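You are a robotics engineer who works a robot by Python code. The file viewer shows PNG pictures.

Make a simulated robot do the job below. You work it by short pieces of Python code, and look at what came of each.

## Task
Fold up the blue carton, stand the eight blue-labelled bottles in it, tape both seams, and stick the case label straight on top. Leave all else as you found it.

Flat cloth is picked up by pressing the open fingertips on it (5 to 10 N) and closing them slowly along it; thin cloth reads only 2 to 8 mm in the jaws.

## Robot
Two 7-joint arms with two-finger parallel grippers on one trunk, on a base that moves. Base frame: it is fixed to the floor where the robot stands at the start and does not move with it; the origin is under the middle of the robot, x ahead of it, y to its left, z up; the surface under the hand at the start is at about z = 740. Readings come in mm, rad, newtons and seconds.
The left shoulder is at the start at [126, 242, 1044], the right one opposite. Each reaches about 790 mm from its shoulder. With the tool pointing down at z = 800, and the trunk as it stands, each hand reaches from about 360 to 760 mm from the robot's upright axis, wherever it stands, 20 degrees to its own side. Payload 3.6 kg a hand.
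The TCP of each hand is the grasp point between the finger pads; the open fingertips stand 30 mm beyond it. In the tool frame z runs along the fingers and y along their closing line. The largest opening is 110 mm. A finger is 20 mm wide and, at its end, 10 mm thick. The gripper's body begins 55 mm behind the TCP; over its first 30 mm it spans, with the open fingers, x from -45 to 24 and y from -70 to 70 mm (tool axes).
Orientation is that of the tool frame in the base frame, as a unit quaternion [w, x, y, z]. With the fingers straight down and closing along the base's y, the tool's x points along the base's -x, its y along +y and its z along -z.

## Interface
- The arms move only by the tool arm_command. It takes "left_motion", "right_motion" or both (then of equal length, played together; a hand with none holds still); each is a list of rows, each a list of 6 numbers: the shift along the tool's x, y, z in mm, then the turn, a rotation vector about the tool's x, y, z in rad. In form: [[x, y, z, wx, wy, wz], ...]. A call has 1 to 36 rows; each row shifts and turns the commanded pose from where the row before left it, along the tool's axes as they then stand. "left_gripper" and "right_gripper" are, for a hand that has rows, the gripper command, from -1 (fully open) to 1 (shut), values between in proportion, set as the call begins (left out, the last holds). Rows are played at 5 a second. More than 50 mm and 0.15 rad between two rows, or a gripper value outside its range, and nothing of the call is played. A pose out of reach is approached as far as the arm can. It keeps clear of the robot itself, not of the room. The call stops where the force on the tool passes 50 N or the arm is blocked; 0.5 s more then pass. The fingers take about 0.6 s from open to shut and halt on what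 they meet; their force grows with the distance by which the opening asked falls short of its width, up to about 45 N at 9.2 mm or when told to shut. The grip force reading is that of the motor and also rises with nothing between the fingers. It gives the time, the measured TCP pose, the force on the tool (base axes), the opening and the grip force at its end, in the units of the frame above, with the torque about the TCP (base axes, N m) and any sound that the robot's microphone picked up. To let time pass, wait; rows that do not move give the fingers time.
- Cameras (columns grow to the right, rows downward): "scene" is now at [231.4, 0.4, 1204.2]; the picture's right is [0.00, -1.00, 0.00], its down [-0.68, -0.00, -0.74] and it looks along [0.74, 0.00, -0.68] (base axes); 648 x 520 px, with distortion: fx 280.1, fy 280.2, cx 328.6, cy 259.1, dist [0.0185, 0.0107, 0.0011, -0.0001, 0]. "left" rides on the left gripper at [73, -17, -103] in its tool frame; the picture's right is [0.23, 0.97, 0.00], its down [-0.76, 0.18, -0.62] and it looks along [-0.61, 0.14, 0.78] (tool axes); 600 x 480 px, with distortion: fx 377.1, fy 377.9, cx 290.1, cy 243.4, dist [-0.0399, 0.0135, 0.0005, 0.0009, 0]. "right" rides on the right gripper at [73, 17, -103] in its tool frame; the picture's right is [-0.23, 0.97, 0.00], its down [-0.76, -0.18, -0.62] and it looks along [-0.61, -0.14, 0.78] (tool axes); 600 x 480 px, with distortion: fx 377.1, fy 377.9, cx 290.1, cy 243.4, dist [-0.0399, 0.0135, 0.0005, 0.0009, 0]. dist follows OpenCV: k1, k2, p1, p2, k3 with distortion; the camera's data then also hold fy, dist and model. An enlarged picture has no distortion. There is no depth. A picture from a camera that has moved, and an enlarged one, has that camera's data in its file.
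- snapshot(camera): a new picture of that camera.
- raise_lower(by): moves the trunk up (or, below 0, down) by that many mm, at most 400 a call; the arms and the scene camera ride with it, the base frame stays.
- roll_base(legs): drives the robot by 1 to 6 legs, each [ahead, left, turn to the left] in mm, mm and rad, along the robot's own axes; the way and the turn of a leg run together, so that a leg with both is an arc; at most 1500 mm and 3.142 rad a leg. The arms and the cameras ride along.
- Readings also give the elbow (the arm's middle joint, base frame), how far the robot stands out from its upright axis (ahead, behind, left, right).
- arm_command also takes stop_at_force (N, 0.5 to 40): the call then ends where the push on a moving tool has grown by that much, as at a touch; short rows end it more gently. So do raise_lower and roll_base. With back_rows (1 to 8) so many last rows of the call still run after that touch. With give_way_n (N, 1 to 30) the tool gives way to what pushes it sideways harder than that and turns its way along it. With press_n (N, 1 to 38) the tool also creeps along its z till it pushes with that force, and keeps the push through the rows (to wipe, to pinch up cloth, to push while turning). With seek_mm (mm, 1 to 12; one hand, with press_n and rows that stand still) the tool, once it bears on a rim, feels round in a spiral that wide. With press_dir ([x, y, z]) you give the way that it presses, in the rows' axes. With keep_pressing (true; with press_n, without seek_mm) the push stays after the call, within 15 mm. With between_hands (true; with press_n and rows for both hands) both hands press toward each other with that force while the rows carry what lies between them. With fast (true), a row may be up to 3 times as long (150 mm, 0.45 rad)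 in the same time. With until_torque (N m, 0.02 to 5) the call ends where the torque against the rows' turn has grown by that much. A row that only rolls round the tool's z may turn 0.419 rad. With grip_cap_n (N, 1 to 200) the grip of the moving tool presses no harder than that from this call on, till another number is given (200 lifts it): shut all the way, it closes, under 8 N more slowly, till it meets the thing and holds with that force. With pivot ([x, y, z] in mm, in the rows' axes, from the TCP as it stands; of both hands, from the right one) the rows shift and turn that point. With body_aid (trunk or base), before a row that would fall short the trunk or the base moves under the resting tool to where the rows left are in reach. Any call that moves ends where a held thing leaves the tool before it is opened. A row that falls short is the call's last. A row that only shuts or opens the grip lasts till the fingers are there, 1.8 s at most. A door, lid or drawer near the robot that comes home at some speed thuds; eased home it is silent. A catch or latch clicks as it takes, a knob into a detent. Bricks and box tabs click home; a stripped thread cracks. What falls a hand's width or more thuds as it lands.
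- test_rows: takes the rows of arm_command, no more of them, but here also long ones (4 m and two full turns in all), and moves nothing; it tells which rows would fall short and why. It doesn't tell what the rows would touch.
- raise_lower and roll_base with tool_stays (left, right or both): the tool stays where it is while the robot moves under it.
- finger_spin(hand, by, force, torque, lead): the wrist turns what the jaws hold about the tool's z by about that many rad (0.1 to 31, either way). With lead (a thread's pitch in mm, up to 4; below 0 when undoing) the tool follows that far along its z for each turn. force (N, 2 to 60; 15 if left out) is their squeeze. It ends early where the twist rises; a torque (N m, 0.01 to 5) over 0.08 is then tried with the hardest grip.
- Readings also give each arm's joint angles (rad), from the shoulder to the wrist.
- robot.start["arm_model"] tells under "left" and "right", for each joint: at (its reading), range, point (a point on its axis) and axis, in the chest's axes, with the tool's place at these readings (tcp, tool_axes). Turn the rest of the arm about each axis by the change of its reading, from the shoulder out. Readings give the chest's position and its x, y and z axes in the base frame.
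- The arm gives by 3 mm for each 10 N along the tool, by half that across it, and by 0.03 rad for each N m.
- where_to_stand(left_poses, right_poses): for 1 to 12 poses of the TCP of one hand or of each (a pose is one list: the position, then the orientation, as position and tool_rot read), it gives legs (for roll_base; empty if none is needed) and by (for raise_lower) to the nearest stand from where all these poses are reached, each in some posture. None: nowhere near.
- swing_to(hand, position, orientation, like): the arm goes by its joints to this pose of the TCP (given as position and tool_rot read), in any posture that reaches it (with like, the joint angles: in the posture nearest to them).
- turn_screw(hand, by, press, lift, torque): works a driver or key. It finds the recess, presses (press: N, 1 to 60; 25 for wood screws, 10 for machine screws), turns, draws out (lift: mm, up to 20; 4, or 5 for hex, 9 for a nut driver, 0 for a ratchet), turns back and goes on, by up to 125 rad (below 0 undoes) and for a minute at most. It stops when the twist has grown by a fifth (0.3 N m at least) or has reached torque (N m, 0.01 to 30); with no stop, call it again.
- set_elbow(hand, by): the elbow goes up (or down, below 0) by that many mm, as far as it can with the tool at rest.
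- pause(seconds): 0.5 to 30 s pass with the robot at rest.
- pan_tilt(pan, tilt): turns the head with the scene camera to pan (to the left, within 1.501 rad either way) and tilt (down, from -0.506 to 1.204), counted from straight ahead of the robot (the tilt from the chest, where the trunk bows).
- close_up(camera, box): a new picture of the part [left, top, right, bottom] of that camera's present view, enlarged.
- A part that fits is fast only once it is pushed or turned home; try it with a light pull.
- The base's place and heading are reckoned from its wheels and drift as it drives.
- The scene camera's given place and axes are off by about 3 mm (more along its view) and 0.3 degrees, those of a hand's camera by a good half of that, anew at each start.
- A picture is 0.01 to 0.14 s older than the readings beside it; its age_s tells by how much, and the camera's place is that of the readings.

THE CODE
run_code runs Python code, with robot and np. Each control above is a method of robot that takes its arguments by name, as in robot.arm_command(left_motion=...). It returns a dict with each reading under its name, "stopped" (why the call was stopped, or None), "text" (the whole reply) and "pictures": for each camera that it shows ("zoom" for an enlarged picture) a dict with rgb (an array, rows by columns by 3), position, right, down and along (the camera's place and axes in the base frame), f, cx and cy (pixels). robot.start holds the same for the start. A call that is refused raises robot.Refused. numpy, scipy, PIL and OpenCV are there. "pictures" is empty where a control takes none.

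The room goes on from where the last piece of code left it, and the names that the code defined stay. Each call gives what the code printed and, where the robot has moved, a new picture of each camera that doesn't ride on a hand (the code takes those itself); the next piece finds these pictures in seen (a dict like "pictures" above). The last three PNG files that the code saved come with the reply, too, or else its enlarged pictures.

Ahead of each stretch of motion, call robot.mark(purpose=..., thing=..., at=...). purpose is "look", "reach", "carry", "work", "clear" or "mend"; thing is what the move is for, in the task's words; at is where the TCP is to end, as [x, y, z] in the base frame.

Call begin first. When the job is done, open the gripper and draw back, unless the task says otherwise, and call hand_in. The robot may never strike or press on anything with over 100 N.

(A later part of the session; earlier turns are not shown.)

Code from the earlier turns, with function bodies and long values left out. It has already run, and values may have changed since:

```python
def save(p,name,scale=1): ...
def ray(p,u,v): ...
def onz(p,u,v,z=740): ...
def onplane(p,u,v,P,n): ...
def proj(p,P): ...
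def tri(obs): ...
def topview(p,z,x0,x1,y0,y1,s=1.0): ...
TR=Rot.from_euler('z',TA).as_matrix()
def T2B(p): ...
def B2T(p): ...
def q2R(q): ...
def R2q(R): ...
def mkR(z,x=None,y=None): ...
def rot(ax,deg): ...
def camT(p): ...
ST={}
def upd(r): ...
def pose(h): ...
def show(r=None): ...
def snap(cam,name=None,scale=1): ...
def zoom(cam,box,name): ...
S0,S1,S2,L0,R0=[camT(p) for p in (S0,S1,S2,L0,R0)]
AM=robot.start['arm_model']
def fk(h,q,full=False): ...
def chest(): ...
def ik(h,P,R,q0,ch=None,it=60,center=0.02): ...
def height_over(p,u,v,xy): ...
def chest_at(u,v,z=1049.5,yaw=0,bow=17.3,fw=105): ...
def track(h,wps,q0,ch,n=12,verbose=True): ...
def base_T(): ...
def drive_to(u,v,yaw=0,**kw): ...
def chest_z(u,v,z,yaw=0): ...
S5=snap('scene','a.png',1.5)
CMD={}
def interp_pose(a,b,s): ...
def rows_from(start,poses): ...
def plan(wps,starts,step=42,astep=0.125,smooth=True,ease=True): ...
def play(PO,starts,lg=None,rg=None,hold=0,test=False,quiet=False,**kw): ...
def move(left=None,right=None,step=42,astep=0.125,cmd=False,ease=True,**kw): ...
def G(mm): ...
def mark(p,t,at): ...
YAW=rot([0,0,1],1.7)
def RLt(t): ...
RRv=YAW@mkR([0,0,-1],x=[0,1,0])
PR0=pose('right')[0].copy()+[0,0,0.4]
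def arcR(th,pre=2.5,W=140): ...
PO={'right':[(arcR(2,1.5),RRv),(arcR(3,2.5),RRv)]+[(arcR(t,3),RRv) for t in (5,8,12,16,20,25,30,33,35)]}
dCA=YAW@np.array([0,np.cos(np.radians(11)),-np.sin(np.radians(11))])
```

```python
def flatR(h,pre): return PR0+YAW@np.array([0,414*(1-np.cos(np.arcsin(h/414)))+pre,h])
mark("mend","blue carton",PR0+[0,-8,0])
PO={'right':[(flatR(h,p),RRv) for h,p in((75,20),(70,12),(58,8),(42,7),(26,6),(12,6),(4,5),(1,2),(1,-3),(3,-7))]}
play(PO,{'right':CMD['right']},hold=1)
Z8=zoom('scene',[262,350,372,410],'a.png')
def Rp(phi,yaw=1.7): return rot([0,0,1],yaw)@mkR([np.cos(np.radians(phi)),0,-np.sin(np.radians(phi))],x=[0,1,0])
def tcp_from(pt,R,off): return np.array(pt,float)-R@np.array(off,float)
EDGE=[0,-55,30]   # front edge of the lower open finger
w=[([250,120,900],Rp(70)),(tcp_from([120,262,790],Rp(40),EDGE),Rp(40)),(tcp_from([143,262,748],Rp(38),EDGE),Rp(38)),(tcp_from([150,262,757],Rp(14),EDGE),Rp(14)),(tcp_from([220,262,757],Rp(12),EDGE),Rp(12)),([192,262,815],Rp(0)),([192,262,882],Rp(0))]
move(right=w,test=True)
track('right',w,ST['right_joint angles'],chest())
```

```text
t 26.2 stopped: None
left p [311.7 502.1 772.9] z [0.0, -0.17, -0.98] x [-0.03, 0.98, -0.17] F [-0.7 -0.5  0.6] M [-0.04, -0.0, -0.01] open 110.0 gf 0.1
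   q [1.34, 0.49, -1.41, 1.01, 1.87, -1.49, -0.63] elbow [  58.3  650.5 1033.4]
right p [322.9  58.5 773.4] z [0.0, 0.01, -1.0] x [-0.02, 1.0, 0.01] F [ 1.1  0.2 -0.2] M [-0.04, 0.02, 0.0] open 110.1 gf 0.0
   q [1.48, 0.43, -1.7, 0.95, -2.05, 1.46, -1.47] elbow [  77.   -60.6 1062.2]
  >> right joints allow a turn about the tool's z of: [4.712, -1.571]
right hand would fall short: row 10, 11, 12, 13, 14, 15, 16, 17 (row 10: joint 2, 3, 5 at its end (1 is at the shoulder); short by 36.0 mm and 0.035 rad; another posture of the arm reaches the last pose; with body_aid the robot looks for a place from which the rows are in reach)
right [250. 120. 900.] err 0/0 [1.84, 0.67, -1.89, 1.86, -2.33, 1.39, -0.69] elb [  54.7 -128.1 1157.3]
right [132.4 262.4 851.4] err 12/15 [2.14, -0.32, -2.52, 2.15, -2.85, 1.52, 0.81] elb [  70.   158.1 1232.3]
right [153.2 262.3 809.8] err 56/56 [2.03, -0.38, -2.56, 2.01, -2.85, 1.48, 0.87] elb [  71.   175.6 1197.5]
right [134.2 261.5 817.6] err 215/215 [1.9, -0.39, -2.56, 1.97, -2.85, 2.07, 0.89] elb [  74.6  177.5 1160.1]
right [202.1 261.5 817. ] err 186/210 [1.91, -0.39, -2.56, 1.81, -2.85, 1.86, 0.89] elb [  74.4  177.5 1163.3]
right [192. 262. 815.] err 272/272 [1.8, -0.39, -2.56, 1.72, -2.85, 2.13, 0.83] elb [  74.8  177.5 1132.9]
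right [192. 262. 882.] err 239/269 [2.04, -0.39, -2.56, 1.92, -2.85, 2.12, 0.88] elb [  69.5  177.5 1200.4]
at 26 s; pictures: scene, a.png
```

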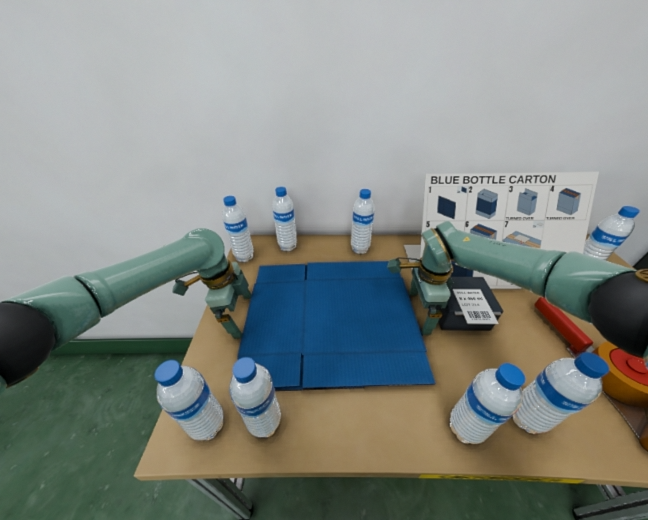

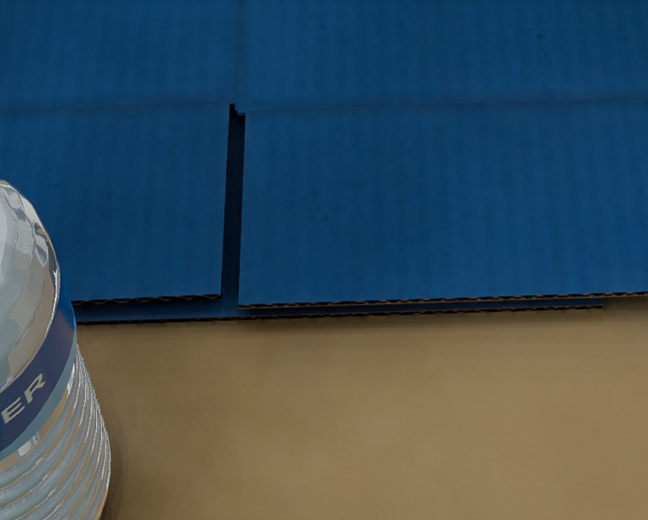

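```python
def rodr(a,t):
    K=np.array([[0,-a[2],a[1]],[a[2],0,-a[0]],[-a[1],a[0],0]]);return np.eye(3)+np.sin(t)*K+(1-np.cos(t))*K@K
def cr(a,b): return np.array([a[1]*b[2]-a[2]*b[1],a[2]*b[0]-a[0]*b[2],a[0]*b[1]-a[1]*b[0]])
def sp1(a,p,q):
    p=p-a*(a@p);q=q-a*(a@q);return np.arctan2(a@cr(p,q),p@q)
def dec3(a1,a2,a3,R):
    p=a3;q=R@a3;d=a1@a2
    al=(d*(a2@p)-a1@q)/(d*d-1);be=(d*(a1@q)-a2@p)/(d*d-1);c=cr(a1,a2)
    g2=(1-al*al-be*be-2*al*be*d)/(c@c)
    if g2<0: return []
    out=[]
    for g in(np.sqrt(g2),-np.sqrt(g2)):
        z=al*a1+be*a2+g*c;t2=sp1(a2,p,z);t1=sp1(a1,z,q)
        M=(rodr(a1,t1)@rodr(a2,t2)).T@R;t3=sp1(a3,c if abs(c@a3)<.9*np.linalg.norm(c) else a2,M@(c if abs(c@a3)<.9*np.linalg.norm(c) else a2))
        out.append((t1,t2,t3))
    return out
KM={}
for h in('left','right'):
    m=AM[h];ax=np.array(m['axis']);ax/=np.linalg.norm(ax,axis=1)[:,None]
    U,_,Vt=np.linalg.svd(np.array(m['tool_axes']).T)
    KM[h]=dict(ax=ax,pt=np.array(m['point']),at=np.array(m['at']),rg=np.array(m['range']),tcp=np.array(m['tcp']),Rt=U@Vt)
def wrap(q,rg): 
    mid=rg.mean(1);return (q-mid+np.pi)%(2*np.pi)-np.pi+mid
def ik_all(h,P,R,ch,psis):
    k=KM[h];ax,pt=k['ax'],k['pt'];cp,cR=ch
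    Pc=cR.T@(np.array(P,float)-cp);D=cR.T@R@k['Rt'].T
    S,E,W0=pt[1],pt[3],pt[5];W=Pc-D@(k['tcp']-W0);dist=np.linalg.norm(W-S)
    a=ax[3];u=W0-E;v=S-E;up=u-a*(a@u);vp=v-a*(a@v);d2=dist**2-(a@(u-v))**2
    c=(up@up+vp@vp-d2)/(2*np.linalg.norm(up)*np.linalg.norm(vp))
    if abs(c)>1: return []
    t0=sp1(a,u,v);cands=[t0+np.arccos(c),t0-np.arccos(c)]
    q4s=[(k['at'][3]+t+np.pi)%(2*np.pi)-np.pi for t in cands];t4=max(q4s)-k['at'][3]
    R4=rodr(a,t4);W1=E+R4@u;n1=(W1-S)/np.linalg.norm(W1-S);e1=(E-S)-n1*(n1@(E-S));e1/=np.linalg.norm(e1)
    n=(W-S)/dist;upv=cR.T@np.array([0,0,1.]);out=np.array([0,1. if h=='left' else -1.,0])
    eo=out-n*(n@out);eo/=np.linalg.norm(eo);eu=cr(n,eo)*(1 if h=='left' else -1)
    res=[]
    for ps in psis:
        e=np.cos(np.radians(ps))*eo+np.sin(np.radians(ps))*eu
        Rs=np.stack([n,e,cr(n,e)],1)@np.stack([n1,e1,cr(n1,e1)],1).T
        for s in dec3(ax[0],ax[1],ax[2],Rs):
            for w in dec3(ax[4],ax[5],ax[6],(Rs@R4).T@D):
                q=wrap(k['at']+np.r_[s,t4,w],k['rg']);mg=np.minimum(q-k['rg'][:,0],k['rg'][:,1]-q).min()
                if mg>0: res.append((ps,q,mg,cR@(S+Rs@(E-S))+cp))
    return res
def scan(h,P,R,ch,psis=range(-90,100,15)):
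    r=ik_all(h,P,R,ch,psis)
    print(h,np.array(P,float),'z',np.round(R[:,2],2).tolist(),'x',np.round(R[:,0],2).tolist())
    for sg in(1,-1):
        s=[x for x in r if np.sign(x[1][5])==sg and x[1][1]>-0.4 and abs(x[1][2])<2.57]
        print('   q6%+d:'%sg,' '.join('%d[%.1f,%.1f,%.1f|z%.0f]'%(x[0],x[1][4],x[1][5],x[1][6],x[3][2]) for x in s))
scan('right',*pose('right'),chest())
for bu in(-295,-420):
  ch=chest_z(bu,286,1148);print(bu)
  for R in(Rp(13),Rp(13)@rot([0,0,1],180)):
    scan('right',[134,262,817],R,ch)
    scan('left',[134,262,817],R,ch)
```

```text
right [322.9  58.5 773.4] z [0.0, 0.01, -1.0] x [-0.02, 1.0, 0.01]
   q6+1: -90[2.4,2.2,-2.3|z946] -75[2.7,2.1,-2.2|z949] -30[-2.8,1.8,-1.7|z997] -15[-2.5,1.7,-1.6|z1022] 0[-2.2,1.5,-1.5|z1049] 15[-1.9,1.4,-1.4|z1076] 30[-1.6,1.2,-1.4|z1101] 45[-1.3,1.1,-1.4|z1123]
   q6-1: -90[0.7,-2.2,2.3|z946] -75[1.0,-2.1,2.4|z949] -60[1.2,-2.1,2.5|z959] -45[1.4,-2.0,2.5|z976] -30[1.5,-1.8,2.6|z997] -15[1.7,-1.7,2.6|z1022] 0[1.9,-1.5,2.5|z1049] 15[2.0,-1.4,2.5|z1076] 30[2.2,-1.2,2.4|z1101] 45[2.4,-1.1,2.3|z1123]
-295
right [134. 262. 817.] z [0.97, 0.03, -0.22] x [-0.03, 1.0, 0.0]
   q6+1: -90[1.8,0.4,-0.9|z876] -75[1.7,0.7,-0.8|z852] -60[1.7,0.9,-0.8|z837] -45[1.7,1.2,-0.7|z832] -30[1.7,1.4,-0.7|z838] -15[1.7,1.7,-0.7|z854] 0[1.7,1.9,-0.6|z879] 15[1.7,2.1,-0.6|z912] 30[1.8,2.3,-0.5|z950] 45[1.9,2.5,-0.4|z991] 60[2.0,2.6,-0.3|z1031] 75[2.3,2.6,-0.0|z1069]
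   q6-1: -90[-1.2,-0.4,2.5|z876] -75[-1.1,-0.7,2.7|z852] -60[-1.0,-0.9,2.9|z837] -15[-0.5,-1.7,-2.8|z854] 0[-0.2,-1.9,-2.6|z879] 15[0.0,-2.1,-2.3|z912] 30[0.3,-2.3,-2.0|z950] 45[0.7,-2.5,-1.6|z991] 60[1.0,-2.6,-1.3|z1031] 75[1.2,-2.6,-1.1|z1069]
left [134. 262. 817.] z [0.97, 0.03, -0.22] x [-0.03, 1.0, 0.0]
   q6+1: -75[1.4,0.8,2.5|z859] -60[1.5,1.0,2.4|z841] -45[1.5,1.3,2.4|z833] -30[1.6,1.5,2.4|z835] -15[1.6,1.8,2.4|z849] 0[1.6,2.0,2.4|z872] 15[1.7,2.2,2.5|z903] 30[1.8,2.4,2.5|z940] 45[1.9,2.6,2.6|z980] 60[2.1,2.6,2.8|z1022]
   q6-1: -75[-1.3,-0.8,-0.2|z859] -60[-1.1,-1.0,-0.1|z841] -45[-0.9,-1.3,0.0|z833] -30[-0.7,-1.5,0.2|z835] -15[-0.4,-1.8,0.4|z849] 0[-0.2,-2.0,0.6|z872] 15[0.1,-2.2,0.9|z903] 30[0.5,-2.4,1.2|z940] 45[0.8,-2.6,1.6|z980] 60[1.1,-2.6,1.8|z1022] 75[1.3,-2.5,2.0|z1061]
right [134. 262. 817.] z [0.97, 0.03, -0.22] x [0.03, -1.0, 0.0]
   q6+1: -90[1.8,0.4,2.3|z876] -75[1.7,0.7,2.3|z852] -60[1.7,0.9,2.4|z837] -45[1.7,1.2,2.4|z832] -30[1.7,1.4,2.5|z838] -15[1.7,1.7,2.5|z854] 0[1.7,1.9,2.5|z879] 15[1.7,2.1,2.6|z912] 30[1.8,2.3,2.6|z950] 45[1.9,2.5,2.7|z991] 60[2.0,2.6,2.9|z1031]
   q6-1: -90[-1.2,-0.4,-0.7|z876] -75[-1.1,-0.7,-0.4|z852] -60[-1.0,-0.9,-0.3|z837] -45[-0.8,-1.2,-0.1|z832] -30[-0.7,-1.4,0.1|z838] -15[-0.5,-1.7,0.3|z854] 0[-0.2,-1.9,0.6|z879] 15[0.0,-2.1,0.9|z912] 30[0.3,-2.3,1.2|z950] 45[0.7,-2.5,1.5|z991] 60[1.0,-2.6,1.8|z1031] 75[1.2,-2.6,2.1|z1069]
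left [134. 262. 817.] z [0.97, 0.03, -0.22] x [0.03, -1.0, 0.0]
   q6+1: -75[1.4,0.8,-0.7|z859] -60[1.5,1.0,-0.7|z841] -45[1.5,1.3,-0.7|z833] -30[1.6,1.5,-0.7|z835] -15[1.6,1.8,-0.7|z849] 0[1.6,2.0,-0.7|z872] 15[1.7,2.2,-0.7|z903] 30[1.8,2.4,-0.6|z940] 45[1.9,2.6,-0.5|z980] 60[2.1,2.6,-0.3|z1022] 75[2.4,2.5,-0.1|z1061]
   q6-1: -75[-1.3,-0.8,2.9|z859] -30[-0.7,-1.5,-3.0|z835] -15[-0.4,-1.8,-2.8|z849] 0[-0.2,-2.0,-2.5|z872] 15[0.1,-2.2,-2.2|z903] 30[0.5,-2.4,-1.9|z940] 45[0.8,-2.6,-1.6|z980] 60[1.1,-2.6,-1.3|z1022] 75[1.3,-2.5,-1.2|z1061]
-420
right [134. 262. 817.] z [0.97, 0.03, -0.22] x [-0.03, 1.0, 0.0]
   q6+1: -90[2.0,0.5,-1.0|z853] -75[1.9,0.7,-0.9|z841] -60[1.9,0.9,-0.7|z839] -45[1.9,1.1,-0.7|z847] -30[2.0,1.3,-0.6|z866] -15[2.0,1.5,-0.5|z893] 0[2.1,1.6,-0.4|z927] 15[2.2,1.7,-0.2|z965] 30[2.3,1.8,-0.1|z1006] 45[2.4,1.9,0.1|z1045] 60[2.6,1.9,0.3|z1081]
   q6-1: -90[-0.9,-0.5,2.4|z853] -75[-0.8,-0.7,2.7|z841] -60[-0.7,-0.9,2.9|z839] -30[-0.5,-1.3,-3.0|z866] -15[-0.3,-1.5,-2.8|z893] 0[-0.1,-1.6,-2.5|z927] 15[0.1,-1.7,-2.3|z965] 30[0.3,-1.8,-2.1|z1006] 45[0.5,-1.9,-1.9|z1045] 60[0.7,-1.9,-1.7|z1081]
left [134. 262. 817.] z [0.97, 0.03, -0.22] x [-0.03, 1.0, 0.0]
   q6+1: -75[1.7,0.8,2.4|z853] -60[1.7,1.0,2.5|z849] -45[1.8,1.2,2.5|z854] -30[1.9,1.4,2.6|z869] -15[2.0,1.6,2.7|z893] 0[2.1,1.7,2.7|z923] 15[2.2,1.8,2.9|z958] 30[2.3,1.9,3.0|z995] 60[2.7,1.9,-2.9|z1067]
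   q6-1: -75[-1.0,-0.8,-0.3|z853] -60[-0.9,-1.0,-0.1|z849] -45[-0.7,-1.2,0.1|z854] -30[-0.5,-1.4,0.2|z869] -15[-0.3,-1.6,0.4|z893] 0[-0.0,-1.7,0.6|z923] 15[0.2,-1.8,0.9|z958] 30[0.4,-1.9,1.1|z995] 45[0.6,-1.9,1.3|z1033] 60[0.8,-1.9,1.4|z1067] 75[0.9,-1.8,1.6|z1097]
right [134. 262. 817.] z [0.97, 0.03, -0.22] x [0.03, -1.0, 0.0]
   q6+1: -90[2.0,0.5,2.1|z853] -75[1.9,0.7,2.3|z841] -60[1.9,0.9,2.4|z839] -45[1.9,1.1,2.5|z847] -30[2.0,1.3,2.6|z866] -15[2.0,1.5,2.7|z893] 0[2.1,1.6,2.8|z927] 15[2.2,1.7,2.9|z965] 60[2.6,1.9,-2.9|z1080]
   q6-1: -90[-0.9,-0.5,-0.7|z853] -75[-0.8,-0.7,-0.5|z841] -60[-0.7,-0.9,-0.3|z839] -45[-0.6,-1.1,-0.1|z847] -30[-0.5,-1.3,0.2|z866] -15[-0.3,-1.5,0.4|z893] 0[-0.1,-1.6,0.6|z927] 15[0.1,-1.7,0.8|z965] 30[0.3,-1.8,1.1|z1006] 45[0.5,-1.9,1.3|z1045] 60[0.7,-1.9,1.5|z1080]
left [134. 262. 817.] z [0.97, 0.03, -0.22] x [0.03, -1.0, 0.0]
   q6+1: -75[1.7,0.8,-0.7|z853] -60[1.7,1.0,-0.7|z849] -45[1.8,1.2,-0.6|z854] -30[1.9,1.4,-0.6|z869] -15[2.0,1.6,-0.5|z893] 0[2.1,1.7,-0.4|z923] 15[2.2,1.8,-0.3|z958] 30[2.3,1.9,-0.2|z995] 45[2.5,1.9,0.0|z1033] 60[2.7,1.9,0.2|z1067]
   q6-1: -75[-1.0,-0.8,2.9|z853] -30[-0.5,-1.4,-2.9|z869] -15[-0.3,-1.6,-2.7|z893] 0[-0.0,-1.7,-2.5|z923] 15[0.2,-1.8,-2.3|z958] 30[0.4,-1.9,-2.1|z995] 45[0.6,-1.9,-1.9|z1033] 60[0.8,-1.9,-1.7|z1067] 75[0.9,-1.8,-1.6|z1097]
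at 26 s; pictures: none, as the robot has not moved
```

```python
ch=chest_z(-295,286,1250)
for al in(-40,30,90):
    hd=np.array([-np.sin(np.radians(al)),0,np.cos(np.radians(al))])
    roller={-40:[400,286,990],30:[270,286,1055],90:[115,286,1000]}[al]
    scan('right',np.array(roller)+hd*190,mkR([0,1,0],x=-hd),ch,range(-60,70,20))
def Rp(phi,yaw=1.7): return rot([0,0,1],yaw)@mkR([np.cos(np.radians(phi)),0,-np.sin(np.radians(phi))],x=[0,-1,0])
EDGE=[0,55,30]
ch=chest()
for P,R in[(tcp_from([120,290,850],Rp(40),EDGE),Rp(40)),(tcp_from([143,290,748],Rp(38),EDGE),Rp(38)),(tcp_from([150,290,757],Rp(14),EDGE),Rp(14)),([192,290,882],Rp(0))]:
    scan('right',P,R,ch,range(-30,70,15))
```

```text
right [ 522.1  286.  1135.5] z [0.0, 1.0, 0.0] x [-0.64, -0.0, -0.77]
   q6+1: 
   q6-1: 
right [ 175.   286.  1219.5] z [0.0, 1.0, 0.0] x [0.5, -0.0, -0.87]
   q6+1: -60[-1.7,1.3,1.5|z1050] -40[-1.3,1.0,1.5|z1097] -20[-0.8,0.7,1.3|z1160] 0[-0.2,0.6,0.8|z1231] 20[0.4,0.7,0.3|z1303] 40[0.8,1.0,-0.0|z1367]
   q6-1: -60[2.2,-1.3,-0.9|z1050] -40[2.4,-1.0,-1.1|z1097] -20[2.7,-0.7,-1.5|z1160] 20[-2.3,-0.7,-2.5|z1303] 40[-1.8,-1.0,-2.7|z1367]
right [ -75.  286. 1000.] z [0.0, 1.0, 0.0] x [1.0, -0.0, -0.0]
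   q6+1: -60[-1.9,1.2,-0.0|z959] -40[-1.6,0.8,0.0|z983] -20[-1.2,0.5,-0.1|z1022] 0[-0.1,0.2,-1.0|z1071] 20[1.0,0.5,-2.1|z1124] 40[1.2,0.8,-2.4|z1175]
   q6-1: -60[1.9,-1.2,-2.5|z959] -40[2.0,-0.8,-2.7|z983] -20[2.2,-0.5,-3.0|z1022] 20[-1.9,-0.5,1.3|z1124] 40[-1.5,-0.8,1.2|z1175]
right [132.4 290.4 911.4] z [0.77, 0.02, -0.64] x [0.03, -1.0, 0.0]
   q6+1: -30[1.9,2.5,1.7|z894] -15[2.1,2.6,1.9|z937] 0[2.3,2.5,2.2|z991] 15[2.6,2.4,2.5|z1050]
   q6-1: -30[0.8,-2.5,0.6|z894] -15[1.0,-2.6,0.9|z937] 0[1.2,-2.5,1.1|z991] 15[1.3,-2.4,1.2|z1050] 30[1.3,-2.2,1.3|z1112] 45[1.3,-2.0,1.4|z1172] 60[1.3,-1.8,1.4|z1225]
right [153.2 290.3 809.8] z [0.79, 0.02, -0.62] x [0.03, -1.0, 0.0]
   q6+1: -30[2.1,1.9,2.1|z856] -15[2.2,2.0,2.2|z885] 0[2.3,2.1,2.4|z923] 15[2.5,2.1,2.6|z968] 30[2.6,2.0,2.9|z1017]
   q6-1: -30[0.2,-1.9,0.1|z856] -15[0.4,-2.0,0.4|z885] 0[0.6,-2.1,0.7|z923] 15[0.7,-2.1,0.9|z968] 30[0.9,-2.0,1.1|z1017] 45[1.0,-2.0,1.3|z1066] 60[1.0,-1.8,1.4|z1113]
right [134.2 289.5 817.6] z [0.97, 0.03, -0.24] x [0.03, -1.0, 0.0]
   q6+1: -30[1.7,1.5,2.4|z836] -15[1.7,1.7,2.4|z851] 0[1.7,1.9,2.5|z875] 15[1.7,2.1,2.5|z908] 30[1.8,2.3,2.6|z946] 45[1.9,2.5,2.7|z987] 60[2.1,2.6,2.9|z1029]
   q6-1: -30[-0.6,-1.5,0.1|z836] -15[-0.4,-1.7,0.3|z851] 0[-0.2,-1.9,0.6|z875] 15[0.1,-2.1,0.9|z908] 30[0.4,-2.3,1.2|z946] 45[0.7,-2.5,1.5|z987] 60[1.0,-2.6,1.8|z1029]
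right [192. 290. 882.] z [1.0, 0.03, 0.0] x [0.03, -1.0, 0.0]
   q6+1: -30[1.6,1.4,2.5|z848] -15[1.6,1.6,2.5|z871] 0[1.6,1.9,2.5|z903] 15[1.7,2.1,2.6|z942] 30[1.7,2.3,2.6|z985] 45[1.8,2.5,2.7|z1029] 60[2.0,2.6,2.8|z1071]
   q6-1: -30[-0.8,-1.4,0.2|z848] -15[-0.5,-1.6,0.4|z871] 0[-0.3,-1.9,0.6|z903] 15[-0.0,-2.1,0.9|z942] 30[0.3,-2.3,1.2|z985] 45[0.6,-2.5,1.5|z1029] 60[1.0,-2.6,1.8|z1071]
at 26 s; pictures: none, as the robot has not moved
```

```python
BOT={}
capsuv={'b1':(510,373),'b2':(592,363),'b3':(245,368),'b4':(168,371),'b5':(365.3,192),'b6':(281,189.5),'b7':(229.5,198.5),'b8':(630,209.5)}
for k,uv in capsuv.items(): BOT[k]=onz(S5,*uv,937)[:2]
print({k:v.round().tolist() for k,v in BOT.items()})
BOXES={'disp':(np.array([274,-104,740]),np.array([392,16,811])),'label':(np.array([247,-78,806]),np.array([346,-11,812])),'gun':(np.array([35,-345,740]),np.array([260,-235,805])),'gunh':(np.array([220,-275,740]),np.array([360,-215,785]))}
print('card top',tri([(S0,263,116),(S5,425.5,174)]),tri([(S0,431,107),(S5,598,172)]),onz(S5,416,288),onz(S5,577,289))
def hand_pts(h,P,R,o=110):
    s=-1 if h=='left' else 1;L=[]
    for sg in(1,-1):
        for x in(-5,5): L+=[(x,sg*(o/2+5),25,5),(x,sg*(o/2+6),5,6),(x,sg*(o/2+9),-20,8),(x,sg*(o/2+10),-45,9)]
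    for x in(-35,14):
        for y in(-60,-30,0,30,60):
            for z in(-65,-100): L.append((x,y,z,10))
    L+=[(80,17*s,-108,27),(55,12*s,-128,14),(0,0,-135,46),(0,0,-190,57)]
    L=np.array(L,float);return np.c_[L[:,:3]@R.T+P,L[:,3]]
def arm_pts(h,q,ch,o=110):
    p,r,pts,axs=fk(h,q,True);cp,cR=ch;pts=pts@cR.T+cp
    out=[hand_pts(h,cR@p+cp,cR@r,o)]
    out.append(np.array([np.r_[pts[5]+(pts[3]-pts[5])*t,45 if t<0.9 else 62] for t in np.linspace(.15,1,7)]))
    out.append(np.array([np.r_[pts[3]+(pts[1]-pts[3])*t,58] for t in np.linspace(.2,.8,4)]))
    return np.vstack(out)
CARDTOP=np.array([500,1005.])
def clear(pts,skip=()):
    X=pts[:,:3];r=pts[:,3];d={}
    def box(lo,hi):
        e=np.maximum(lo-X,X-hi);return (np.linalg.norm(np.maximum(e,0),axis=1)+np.minimum(e.max(1),0)-r).min()
    for k,xy in BOT.items():
        rr=np.linalg.norm(X[:,:2]-xy,axis=1)
        d[k]=min((np.hypot(rr,np.maximum(X[:,2]-870,0))-33-r).min(),(np.hypot(np.maximum(rr-16,0),np.maximum(X[:,2]-938,0))-r).min())
    for k,(lo,hi) in BOXES.items(): d[k]=box(lo,hi)
    d['table']=box(np.array([0,-597,700]),np.array([655,597,740]));d['wall']=(690-X[:,0]-r).min()
    a=np.array([406,740.]);ab=CARDTOP-a;t=np.clip((X[:,[0,2]]-a)@ab/(ab@ab),0,1)
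    d['card']=(np.hypot(np.linalg.norm(X[:,[0,2]]-a-t[:,None]*ab,axis=1),np.maximum(np.maximum(X[:,1]-42,-385-X[:,1]),0))-r).min()
    return {k:v for k,v in d.items() if k not in skip}
def worst(ds,n=4):
    m={}
    for d in ds:
        for k,v in d.items(): m[k]=min(m.get(k,1e9),v)
    return [(k,int(v)) for k,v in sorted(m.items(),key=lambda x:x[1])[:n]]
def sim_swing(h,q0,q1,ch,o=110):
    other='left' if h=='right' else 'right';op=arm_pts(other,ST[other+'_joint angles'],ch);ds=[]
    for s in np.linspace(0,1,21):
        q=np.array(q0)+(np.array(q1)-np.array(q0))*s;pts=arm_pts(h,q,ch,o);d=clear(pts)
        d['other']=(np.linalg.norm(pts[:,None,:3]-op[None,:,:3],axis=2)-pts[:,None,3]-op[None,:,3]).min();ds.append(d)
        if round(s*20)%4==0: print('   ',ch[1]@fk(h,q)[0]+ch[0],np.round(ch[1]@fk(h,q)[1][:,2],1))
    print(worst(ds))
ch=chest()
qa=track('right',[([300,100,880],RRv),([230,160,990],RRv)],ST['right_joint angles'],ch)
Pt=tcp_from([115,290,850],Rp(40),EDGE)
sol=[s for s in ik_all('right',Pt,Rp(40),ch,[15]) if s[1][5]<0];print([(np.round(s[1],2).tolist(),s[3]) for s in sol])
sim_swing('right',qa,sol[0][1],ch)
```

```text
{'b1': [75.0, 38.0], 'b2': [92.0, -81.0], 'b3': [80.0, 402.0], 'b4': [76.0, 506.0], 'b5': [591.0, 185.0], 'b6': [605.0, 420.0], 'b7': [554.0, 550.0], 'b8': [495.0, -445.0]}
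card top (array([568.8,  39.3, 998.7]), [0.5, 0.5]) (array([ 569.2, -384.7, 1001. ]), [0.8, 0.8]) [414.2  45.6 740. ] [ 414.4 -384.7  740. ]
right [300. 100. 880.] err 0/0 [1.75, 0.49, -1.82, 1.28, -1.97, 1.58, -1.28] elb [  81.5  -77.5 1137.2]
right [230. 160. 990.] err 0/0 [2.0, 0.5, -1.8, 1.63, -1.9, 1.75, -1.05] elb [  72.9  -81.4 1208.3]
[([1.45, 0.18, -1.75, 2.19, 1.31, -2.44, 1.24], array([  88.8,   17.3, 1047.2]))]
    [230. 160. 990.] [-0. -0. -1.]
    [168.1 325.4 988.1] [-0.1  0.7 -0.7]
    [ 152.8  420.5 1045.6] [ 0.   1.  -0.2]
    [ 192.7  421.5 1034. ] [ 0.5  0.8 -0.1]
    [185.1 358.8 952. ] [ 0.8  0.4 -0.5]
    [127.4 290.4 911.3] [ 0.8  0.  -0.6]
[('b3', 11), ('b1', 47), ('b2', 74), ('other', 81)]
at 26 s; pictures: none, as the robot has not moved
```

```python
CARDTOP=np.array([569,1001.])
L8=snap('left','a.png')
qa=track('right',[([300,90,880],RRv),([240,90,1010],RRv)],ST['right_joint angles'],ch)
Pt=tcp_from([135,255,900],Rp(40),EDGE)
sol=[s for s in ik_all('right',Pt,Rp(40),ch,[15]) if s[1][5]<0];print([(np.round(s[1],2).tolist(),s[3]) for s in sol])
sim_swing('right',qa,sol[0][1],ch)
C8=zoom('scene',[225,240,445,416],'b.png')
```

```text
right [300.  90. 880.] err 0/0 [1.75, 0.51, -1.82, 1.28, -1.97, 1.58, -1.3] elb [  78.7  -84.1 1137.2]
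right [ 240.   90. 1010.] err 0/0 [2.04, 0.66, -1.81, 1.63, -1.92, 1.82, -1.23] elb [  47.5 -125.8 1213.2]
[([1.71, 0.29, -1.77, 2.29, 1.41, -2.26, 1.19], array([  98.9,  -18.5, 1125.6]))]
    [ 240.   90. 1010.] [-0. -0. -1.]
    [ 195.8  263.7 1018.1] [-0.1  0.6 -0.8]
    [ 175.9  369.5 1083.1] [ 0.1  1.  -0.3]
    [ 207.7  382.3 1086. ] [ 0.5  0.9 -0.1]
    [ 203.7  329.2 1009.3] [ 0.8  0.5 -0.4]
    [147.4 255.4 961.3] [ 0.8  0.  -0.6]
[('b3', 69), ('b1', 104), ('other', 117), ('b2', 131)]
at 26 s; pictures: a.png, b.png
```

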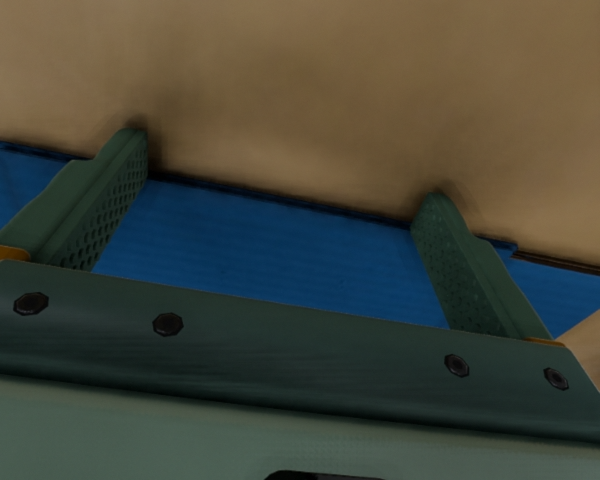

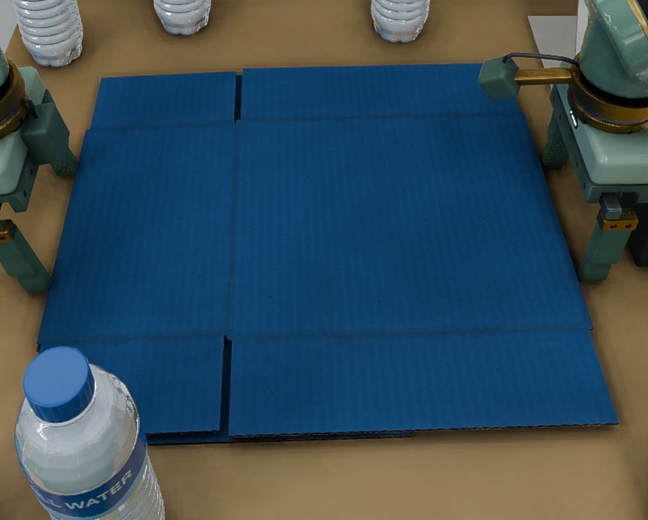

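```python
mark("reach","blue carton",[292,499.5,777])
pl,Rl=pose('left')
move([(pl+[-2,2,16],RLt(14)),([292,499.5,789],RLt(25)),([292,499.5,784],RLt(25))],[([318,58,830],RRv),([300,85,900],RRv),([240,90,1010],RRv)],quiet=True)
move([([292,499.5,768],RLt(25))],step=2.5,ease=False,stop_at_force=5,quiet=True)
mark("reach","blue carton",Pt)
def swing(h,P,R,like): 
    r=upd(robot.swing_to(hand=h,position=[float(x) for x in T2B(P)],orientation=[float(x) for x in R2q(TR@R)],like=[float(x) for x in like])); CMD[h]=(np.array(P,float),R); show(); return r
swing('right',Pt,Rp(40),sol[0][1])
R9=snap('right','a.png'); L9=snap('left','b.png')
```

```text
t 30.1 stopped: stopped in row 7 (left hand): the force on the tool changed by as much as was asked; the commanded pose now lies on the row's line, as far along as the tool got
left p [291.6 498.6 774.1] z [0.02, -0.42, -0.91] x [-0.02, 0.91, -0.42] F [ 0.8 -0.5  2. ] M [0.0, 0.09, -0.03] open 109.9 gf 0.0
   q [1.23, 0.62, -1.27, 1.13, 2.0, -1.39, -0.79] elbow [  27.5  685.4 1016.6]
right p [ 240.3   88.9 1010.7] z [-0.0, -0.0, -1.0] x [-0.04, 1.0, -0.0] F [-0.1 -0.4  0. ] M [-0.01, 0.0, -0.01] open 110.1 gf 0.1
   q [1.96, 0.68, -1.68, 1.64, -2.03, 1.92, -1.28] elbow [  51.  -129.7 1193.6]
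  >> left joints allow a turn about the tool's z of: [2.269, -4.189]
  >> stopped in row 7 (left hand): the force on the tool changed by as much as was asked; the commanded pose now lies on the row's line, as far along as the tool got
t 35.0 stopped: None
left p [291.4 498.8 773.8] z [0.02, -0.42, -0.91] x [-0.02, 0.91, -0.42] F [0.3 0.2 0.7] M [0.03, -0.03, -0.01] open 110.0 gf 0.0
   q [1.23, 0.62, -1.27, 1.13, 2.0, -1.39, -0.79] elbow [  27.5  685.4 1016.6]
right p [147.1 255.2 961.1] z [0.77, 0.02, -0.64] x [0.03, -1.0, 0.0] F [ 0.5 -0.2 -1.4] M [0.01, -0.03, 0.01] open 110.1 gf 0.0
   q [1.73, 0.29, -1.78, 2.3, 1.41, -2.25, 1.19] elbow [ 100.3  -17.1 1130.3]
at 35 s; pictures: scene, a.png, b.png
```

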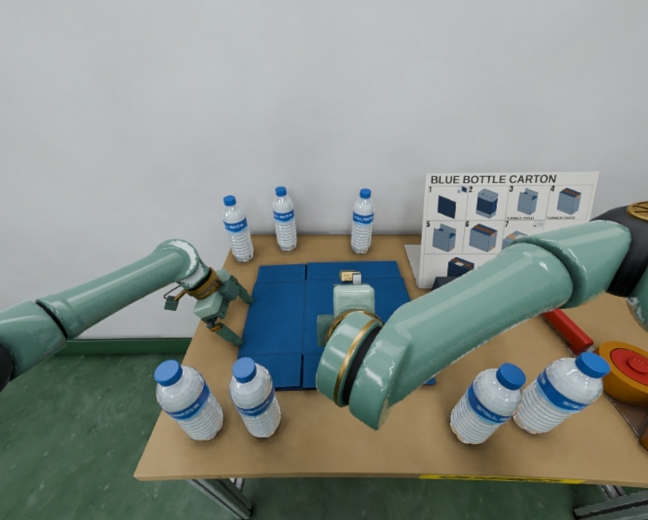

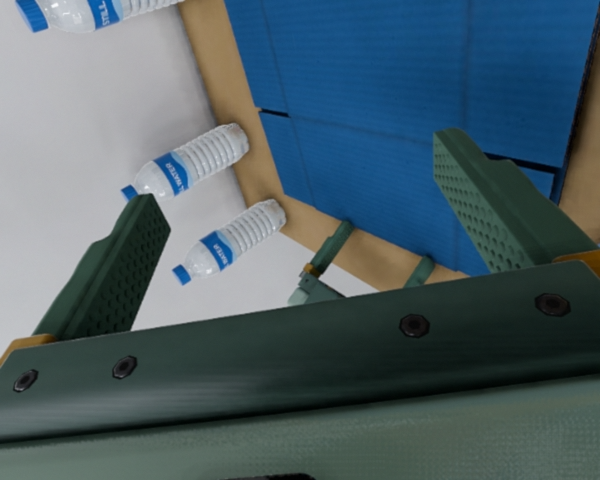

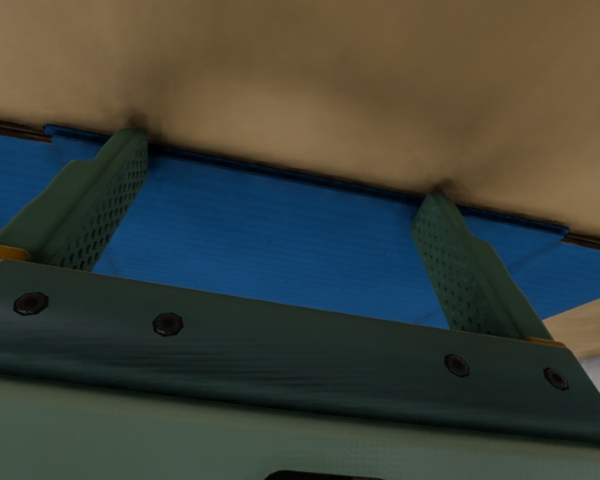

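```python
def scanc(h,P,R,ch,psis=range(-60,80,15),sg=-1,o=110,skip=('table',)):
    print(h,np.array(P,float),'z',np.round(R[:,2],2).tolist(),'x',np.round(R[:,0],2).tolist())
    for ps,q,mg,el in ik_all(h,P,R,ch,psis):
        if np.sign(q[5])==sg: print('  ',ps,np.round(q,1).tolist(),'mg %.2f'%mg,'elb',el.round(),worst([clear(arm_pts(h,q,ch,o),skip)],2))
for bu in (-295,-370):
    ch=chest_z(bu,286,1148);print('BASE',bu)
    for P,R in[(tcp_from([143,285,748],Rp(38),EDGE),Rp(38)),(tcp_from([150,285,757],Rp(14),EDGE),Rp(14)),([192,285,815],Rp(0)),([192,300,882],Rp(0))]:
        scanc('right',P,R,ch)
    print([round(s[1][3],2) for s in ik_all('left',*pose('left'),ch,[0])],[round(s[1][3],2) for s in ik_all('left',[290,380,775],RLt(35),ch,[0])])
```

```text
elb [  6.  -9. 924.] [('b1', 4), ('b2', 29)]
   15 [1.2, 0.2, -1.8, 1.9, 0.7, -2.1, 0.9] mg 0.57 elb [ 45.  -2. 970.] [('b1', -15), ('b2', 19)]
   30 [1.4, 0.2, -2.0, 1.9, 0.9, -2.0, 1.1] mg 0.57 elb [  75.   16. 1019.] [('b1', 18), ('b3', 40)]
   45 [1.6, 0.1, -2.2, 1.9, 1.0, -1.9, 1.3] mg 0.40 elb [  94.   45. 1068.] [('b3', 40), ('b1', 62)]
   60 [1.7, -0.1, -2.3, 1.9, 1.0, -1.8, 1.4] mg 0.24 elb [  99.   83. 1115.] [('b3', 40), ('b1', 104)]
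   75 [1.9, -0.2, -2.5, 1.9, 1.1, -1.7, 1.5] mg 0.10 elb [  92.  127. 1155.] [('b3', 40), ('b1', 105)]
right [134.2 284.5 817.6] z [0.97, 0.03, -0.24] x [0.03, -1.0, 0.0]
   -60 [-0.0, -0.1, -0.8, 1.9, -1.0, -1.0, -0.3] mg 0.35 elb [-260.   81.  837.] [('b3', 40), ('b1', 110)]
   -45 [0.1, 0.1, -1.0, 1.9, -0.8, -1.2, -0.1] mg 0.48 elb [-215.   43.  831.] [('b3', 40), ('b1', 110)]
   -30 [0.3, 0.2, -1.1, 1.9, -0.6, -1.5, 0.1] mg 0.58 elb [-164.   14.  836.] [('b3', 40), ('b1', 110)]
   -15 [0.5, 0.2, -1.4, 1.9, -0.4, -1.7, 0.3] mg 0.63 elb [-110.   -4.  851.] [('b3', 40), ('b1', 94)]
   0 [0.7, 0.3, -1.6, 1.9, -0.2, -1.9, 0.6] mg 0.63 elb [-57. -10. 876.] [('b3', 40), ('b1', 46)]
   15 [0.9, 0.2, -1.8, 1.9, 0.1, -2.1, 0.9] mg 0.63 elb [ -9.  -4. 909.] [('b1', 6), ('b2', 38)]
   30 [1.1, 0.2, -2.0, 1.9, 0.4, -2.3, 1.2] mg 0.53 elb [ 32.  14. 948.] [('b1', -27), ('b2', 35)]
   45 [1.3, 0.1, -2.2, 1.9, 0.7, -2.5, 1.5] mg 0.38 elb [ 62.  43. 989.] [('b1', -10), ('b3', 40)]
   60 [1.4, -0.1, -2.3, 1.9, 1.0, -2.5, 1.8] mg 0.22 elb [  79.   81. 1031.] [('b1', 34), ('b3', 40)]
   75 [1.6, -0.2, -2.5, 1.9, 1.2, -2.5, 2.0] mg 0.07 elb [  83.  125. 1069.] [('b3', 40), ('b1', 87)]
right [192. 285. 815.] z [1.0, 0.03, 0.0] x [0.03, -1.0, 0.0]
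   -60 [0.1, -0.1, -0.7, 1.6, -1.4, -0.8, 0.2] mg 0.33 elb [-212.   86.  834.] [('b3', 42), ('b1', 104)]
   -45 [0.2, 0.1, -0.9, 1.6, -1.2, -1.0, 0.2] mg 0.45 elb [-175.   51.  833.] [('b3', 42), ('b1', 104)]
   -30 [0.4, 0.1, -1.1, 1.6, -1.0, -1.3, 0.3] mg 0.55 elb [-132.   24.  842.] [('b3', 42), ('b1', 99)]
   -15 [0.6, 0.2, -1.3, 1.6, -0.7, -1.5, 0.5] mg 0.61 elb [-87.   7. 859.] [('b3', 42), ('b1', 66)]
   0 [0.8, 0.2, -1.6, 1.6, -0.5, -1.7, 0.7] mg 0.63 elb [-42.   2. 884.] [('b1', 28), ('b3', 42)]
   15 [0.9, 0.2, -1.8, 1.6, -0.2, -2.0, 0.9] mg 0.61 elb [ -1.   7. 914.] [('b1', -1), ('b2', 41)]
   30 [1.1, 0.1, -2.0, 1.6, 0.1, -2.1, 1.2] mg 0.55 elb [ 33.  24. 948.] [('b1', -31), ('b3', 42)]
   45 [1.3, 0.1, -2.2, 1.6, 0.4, -2.3, 1.4] mg 0.34 elb [ 58.  51. 984.] [('b1', -16), ('b3', 42)]
   60 [1.4, -0.1, -2.4, 1.6, 0.7, -2.4, 1.7] mg 0.15 elb [  73.   86. 1018.] [('b1', 24), ('b3', 42)]
right [192. 300. 882.] z [1.0, 0.03, 0.0] x [0.03, -1.0, 0.0]
   -60 [0.2, -0.1, -0.8, 1.8, -1.1, -0.9, -0.1] mg 0.31 elb [-200.   93.  835.] [('b3', 27), ('b1', 119)]
   -45 [0.3, 0.0, -1.0, 1.8, -1.0, -1.2, 0.0] mg 0.44 elb [-157.   57.  836.] [('b3', 27), ('b1', 119)]
   -30 [0.5, 0.1, -1.2, 1.8, -0.8, -1.4, 0.2] mg 0.53 elb [-109.   29.  848.] [('b3', 27), ('b1', 88)]
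   -15 [0.7, 0.2, -1.4, 1.8, -0.5, -1.6, 0.4] mg 0.60 elb [-61.  12. 871.] [('b3', 27), ('b1', 43)]
   0 [0.9, 0.2, -1.6, 1.8, -0.3, -1.9, 0.6] mg 0.62 elb [-15.   6. 903.] [('b1', 5), ('b3', 27)]
   15 [1.1, 0.2, -1.8, 1.8, -0.0, -2.1, 0.9] mg 0.60 elb [ 26.  12. 941.] [('b1', -22), ('b3', 27)]
   30 [1.3, 0.1, -2.0, 1.8, 0.3, -2.3, 1.2] mg 0.53 elb [ 58.  29. 984.] [('b1', -15), ('b3', 27)]
   45 [1.4, 0.0, -2.2, 1.8, 0.6, -2.5, 1.5] mg 0.39 elb [  80.   57. 1028.] [('b3', 27), ('b1', 28)]
   60 [1.6, -0.1, -2.3, 1.8, 0.9, -2.6, 1.8] mg 0.22 elb [  90.   93. 1070.] [('b3', 27), ('b1', 76)]
   75 [1.7, -0.2, -2.5, 1.8, 1.2, -2.6, 2.0] mg 0.07 elb [  87.  135. 1108.] [('b3', 27), ('b1', 119)]
[np.float64(1.12), np.float64(1.12)] [np.float64(1.1), np.float64(1.1)]
BASE -370
right [153.2 285.3 809.8] z [0.79, 0.02, -0.62] x [0.03, -1.0, 0.0]
   -60 [0.4, -0.1, -0.8, 1.7, -0.1, -1.5, -0.4] mg 0.34 elb [-193.   84.  848.] [('b3', 40), ('b1', 105)]
   -45 [0.6, 0.1, -0.9, 1.7, 0.1, -1.6, -0.1] mg 0.47 elb [-154.   47.  860.] [('b3', 40), ('b1', 105)]
   -30 [0.7, 0.2, -1.1, 1.7, 0.3, -1.7, 0.1] mg 0.56 elb [-114.   20.  884.] [('b3', 40), ('b1', 89)]
   -15 [0.9, 0.2, -1.3, 1.7, 0.4, -1.8, 0.3] mg 0.63 elb [-74.   2. 917.] [('b3', 40), ('b1', 65)]
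   0 [1.1, 0.2, -1.6, 1.7, 0.6, -1.8, 0.5] mg 0.65 elb [-38.  -4. 958.] [('b3', 40), ('b1', 44)]
   15 [1.3, 0.2, -1.8, 1.7, 0.7, -1.7, 0.7] mg 0.63 elb [  -9.    2. 1004.] [('b1', 37), ('b3', 40)]
   30 [1.5, 0.2, -2.0, 1.7, 0.8, -1.7, 0.9] mg 0.56 elb [  13.   20. 1051.] [('b3', 40), ('b1', 59)]
   45 [1.7, 0.1, -2.2, 1.7, 0.9, -1.6, 1.1] mg 0.36 elb [  24.   47. 1097.] [('b3', 40), ('b1', 90)]
   60 [1.8, -0.1, -2.4, 1.7, 0.9, -1.5, 1.2] mg 0.18 elb [  25.   84. 1138.] [('b3', 40), ('b1', 105)]
   75 [1.9, -0.2, -2.5, 1.7, 1.0, -1.3, 1.3] mg 0.02 elb [  16.  126. 1171.] [('b3', 40), ('b1', 105)]
right [134.2 284.5 817.6] z [0.97, 0.03, -0.24] x [0.03, -1.0, 0.0]
   -60 [0.2, -0.1, -0.8, 1.7, -0.8, -1.0, -0.3] mg 0.34 elb [-261.   83.  834.] [('b3', 40), ('b1', 110)]
   -45 [0.3, 0.1, -0.9, 1.7, -0.7, -1.2, -0.1] mg 0.47 elb [-221.   47.  838.] [('b3', 40), ('b1', 110)]
   -30 [0.5, 0.2, -1.1, 1.7, -0.5, -1.4, 0.1] mg 0.57 elb [-176.   19.  852.] [('b3', 40), ('b1', 110)]
   -15 [0.7, 0.2, -1.3, 1.7, -0.3, -1.6, 0.4] mg 0.63 elb [-130.    1.  876.] [('b3', 40), ('b1', 109)]
   0 [0.9, 0.3, -1.6, 1.7, -0.1, -1.8, 0.6] mg 0.65 elb [-87.  -5. 907.] [('b3', 40), ('b1', 76)]
   15 [1.1, 0.2, -1.8, 1.7, 0.1, -1.9, 0.8] mg 0.63 elb [-48.   1. 945.] [('b3', 40), ('b1', 50)]
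   30 [1.3, 0.2, -2.0, 1.7, 0.4, -2.0, 1.1] mg 0.55 elb [-16.  19. 986.] [('b1', 29), ('b3', 40)]
   45 [1.4, 0.1, -2.2, 1.7, 0.6, -2.1, 1.3] mg 0.36 elb [   5.   47. 1027.] [('b3', 40), ('b1', 42)]
   60 [1.6, -0.1, -2.4, 1.7, 0.8, -2.1, 1.5] mg 0.18 elb [  16.   83. 1066.] [('b3', 40), ('b1', 78)]
   75 [1.7, -0.2, -2.6, 1.7, 0.9, -2.1, 1.7] mg 0.01 elb [  14.  125. 1100.] [('b3', 40), ('b1', 110)]
right [192. 285. 815.] z [1.0, 0.03, 0.0] x [0.03, -1.0, 0.0]
   -60 [0.3, -0.1, -0.7, 1.4, -1.3, -0.8, 0.2] mg 0.30 elb [-218.   93.  842.] [('b3', 42), ('b1', 104)]
   -45 [0.4, 0.0, -0.9, 1.4, -1.1, -1.0, 0.3] mg 0.42 elb [-187.   62.  848.] [('b3', 42), ('b1', 104)]
   -30 [0.6, 0.1, -1.1, 1.4, -0.9, -1.2, 0.4] mg 0.50 elb [-152.   38.  861.] [('b3', 42), ('b1', 104)]
   -15 [0.7, 0.2, -1.3, 1.4, -0.7, -1.4, 0.6] mg 0.56 elb [-115.   23.  882.] [('b3', 42), ('b1', 89)]
   0 [0.9, 0.2, -1.6, 1.4, -0.4, -1.6, 0.7] mg 0.58 elb [-80.  18. 909.] [('b3', 42), ('b1', 65)]
   15 [1.1, 0.2, -1.8, 1.4, -0.2, -1.7, 0.9] mg 0.56 elb [-49.  23. 940.] [('b3', 42), ('b1', 46)]
   30 [1.2, 0.1, -2.0, 1.4, 0.1, -1.9, 1.1] mg 0.50 elb [-23.  38. 974.] [('b1', 27), ('b3', 42)]
   45 [1.4, 0.0, -2.2, 1.4, 0.3, -2.0, 1.3] mg 0.32 elb [  -5.   62. 1006.] [('b1', 34), ('b3', 42)]
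   60 [1.5, -0.1, -2.4, 1.4, 0.6, -2.0, 1.5] mg 0.12 elb [   5.   93. 1037.] [('b3', 42), ('b1', 61)]
right [192. 300. 882.] z [1.0, 0.03, 0.0] x [0.03, -1.0, 0.0]
   -60 [0.4, -0.1, -0.7, 1.6, -1.0, -0.9, -0.1] mg 0.30 elb [-206.   97.  846.] [('b3', 27), ('b1', 119)]
   -45 [0.5, 0.0, -0.9, 1.6, -0.9, -1.1, 0.1] mg 0.42 elb [-170.   63.  854.] [('b3', 27), ('b1', 119)]
   -30 [0.7, 0.1, -1.1, 1.6, -0.7, -1.3, 0.2] mg 0.51 elb [-130.   37.  872.] [('b3', 27), ('b1', 104)]
   -15 [0.8, 0.2, -1.3, 1.6, -0.5, -1.5, 0.4] mg 0.57 elb [-91.  21. 900.] [('b3', 27), ('b1', 74)]
   0 [1.0, 0.2, -1.6, 1.6, -0.2, -1.7, 0.6] mg 0.59 elb [-55.  15. 934.] [('b3', 27), ('b1', 51)]
   15 [1.2, 0.2, -1.8, 1.6, 0.0, -1.9, 0.9] mg 0.57 elb [-24.  21. 973.] [('b3', 27), ('b1', 29)]
   30 [1.4, 0.1, -2.0, 1.6, 0.3, -2.0, 1.1] mg 0.51 elb [  -0.   37. 1015.] [('b3', 27), ('b1', 35)]
   45 [1.5, 0.0, -2.2, 1.6, 0.5, -2.1, 1.3] mg 0.36 elb [  14.   63. 1055.] [('b3', 27), ('b1', 65)]
   60 [1.7, -0.1, -2.4, 1.6, 0.7, -2.1, 1.5] mg 0.17 elb [  19.   97. 1093.] [('b3', 27), ('b1', 103)]
   75 [1.8, -0.2, -2.6, 1.6, 0.9, -2.1, 1.7] mg 0.00 elb [  14.  136. 1124.] [('b3', 27), ('b1', 119)]
[] []
at 35 s; pictures: none, as the robot has not moved
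```

```python
def summ(h,poses,ch,psis=range(-30,50,15),sg=-1,o=110,skip=('table',)):
    out=[]
    for P,R in poses:
        s=[(ps,q,mg) for ps,q,mg,el in ik_all(h,P,R,ch,psis) if np.sign(q[5])==sg]
        out.append(' '.join('%d:%s%d/%.1f'%(ps,*worst([clear(arm_pts(h,q,ch,o),skip)],1)[0],mg) for ps,q,mg in s).replace(':b',':B').replace('B1','b1=').replace('B2','b2=').replace('B3','b3=')+(' q4=%.2f'%s[0][1][3] if s else 'none'))
    print('\n'.join('   '+h[0]+' '+x for x in out))
PR_=[(tcp_from([143,285,748],Rp(38),EDGE),Rp(38)),(tcp_from([150,285,757],Rp(14),EDGE),Rp(14)),([192,285,815],Rp(0)),([192,290,882],Rp(0))]
for b in[(-320,286,-14),(-335,260,-14),(-350,260,-20)]:
    ch=chest_z(b[0],b[1],1148,b[2]);print(b)
    summ('right',PR_,ch);summ('left',[pose('left'),([290,375,775],RLt(35))],ch)
```

```text
(-320, 286, -14)
   r -30:b3=40/0.3 -15:b3=40/0.4 0:b3=40/0.4 15:b3=40/0.4 30:b3=40/0.3 45:b3=40/0.3 q4=1.67
   r -30:b3=40/0.4 -15:b3=40/0.4 0:b3=40/0.5 15:b3=40/0.4 30:b3=40/0.4 45:b1=37/0.3 q4=1.66
   r -30:b3=42/0.3 -15:b3=42/0.4 0:b3=42/0.4 15:b3=42/0.4 30:b3=42/0.3 45:b1=36/0.2 q4=1.32
   r -30:b3=37/0.3 -15:b3=37/0.4 0:b3=37/0.4 15:b3=37/0.4 30:b3=37/0.3 45:b3=37/0.3 q4=1.54
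   l -30:B488/1.0 -15:B4103/0.8 0:B4107/0.7 15:B4107/0.5 30:B4107/0.2 q4=1.29
   l -30:B435/1.0 -15:B453/0.9 0:B470/0.7 15:B485/0.4 30:B496/0.1 q4=1.30
(-335, 260, -14)
   r -30:b3=40/0.3 -15:b3=40/0.3 0:b3=40/0.3 15:b3=40/0.3 30:b3=40/0.3 45:b3=40/0.2 q4=1.54
   r -30:b3=40/0.3 -15:b3=40/0.3 0:b3=40/0.4 15:b3=40/0.3 30:b3=40/0.3 45:b3=40/0.2 q4=1.54
   r -30:b3=42/0.2 -15:b3=42/0.3 0:b3=42/0.3 15:b3=42/0.3 30:b3=42/0.2 45:b3=42/0.1 q4=1.18
   r -30:b3=37/0.2 -15:b3=37/0.3 0:b3=37/0.3 15:b3=37/0.3 30:b3=37/0.2 45:b3=37/0.2 q4=1.41
   l -30:B473/0.9 -15:B488/0.8 0:B4101/0.6 15:B4107/0.4 30:B4107/0.1 q4=1.17
   l -30:B420/0.9 -15:B441/0.8 0:B458/0.6 15:B473/0.3 q4=1.21
(-350, 260, -20)
   r -30:b3=40/0.1 -15:b3=40/0.2 0:b3=40/0.2 15:b3=40/0.2 30:b3=40/0.1 45:b3=40/0.1 q4=1.37
   r -30:b3=40/0.2 -15:b3=40/0.2 0:b3=40/0.3 15:b3=40/0.2 30:b3=40/0.2 45:b3=40/0.1 q4=1.40
   r -30:b3=42/0.1 -15:b3=42/0.1 0:b3=42/0.1 15:b3=42/0.1 30:b3=42/0.1 45:b3=42/0.0 q4=0.98
   r -30:b3=37/0.1 -15:b3=37/0.2 0:b3=37/0.2 15:b3=37/0.2 30:b3=37/0.1 45:b3=37/0.0 q4=1.23
   l -30:B473/0.9 -15:B488/0.7 0:B4101/0.5 15:B4107/0.3 30:B4107/0.0 q4=1.19
   l -30:B422/0.9 -15:B443/0.7 0:B461/0.5 15:B477/0.3 q4=1.25
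at 35 s; pictures: none, as the robot has not moved
```

```python
mark("reach","blue carton",tcp_from([128,285,756],Rp(38),EDGE))
drive_to(-320,290,-14,tool_stays="both"); show()
w=[(tcp_from([122,283,800],Rp(38),EDGE),Rp(38)),(tcp_from([126,285,756],Rp(36),EDGE),Rp(36))]
move(right=w,test=True)
L10=snap('left','b.png'); R10=snap('right','a.png')
```

```text
base [-318.41, 288.914, -0.236] stopped None
t 37.6 stopped: None
left p [290.6 501.8 773.7] z [0.01, -0.43, -0.91] x [-0.03, 0.9, -0.43] F [ 0.1 -0.1  0. ] M [-0.02, -0.01, -0.02] open 110.0 gf 0.0
   q [1.09, 0.97, -1.18, 1.3, 2.04, -1.29, -0.8] elbow [  37.3  699.4 1028.6]
right p [148.7 257.5 962.8] z [0.76, 0.03, -0.64] x [0.03, -1.0, -0.0] F [ 0.3  0.1 -0.1] M [0.01, 0.04, 0.01] open 110.1 gf 0.0
   q [1.66, 0.07, -1.69, 2.0, 1.2, -1.95, 0.76] elbow [  13.7  -34.8 1111.8]
every row is in reach
at 38 s; pictures: scene, b.png, a.png
```

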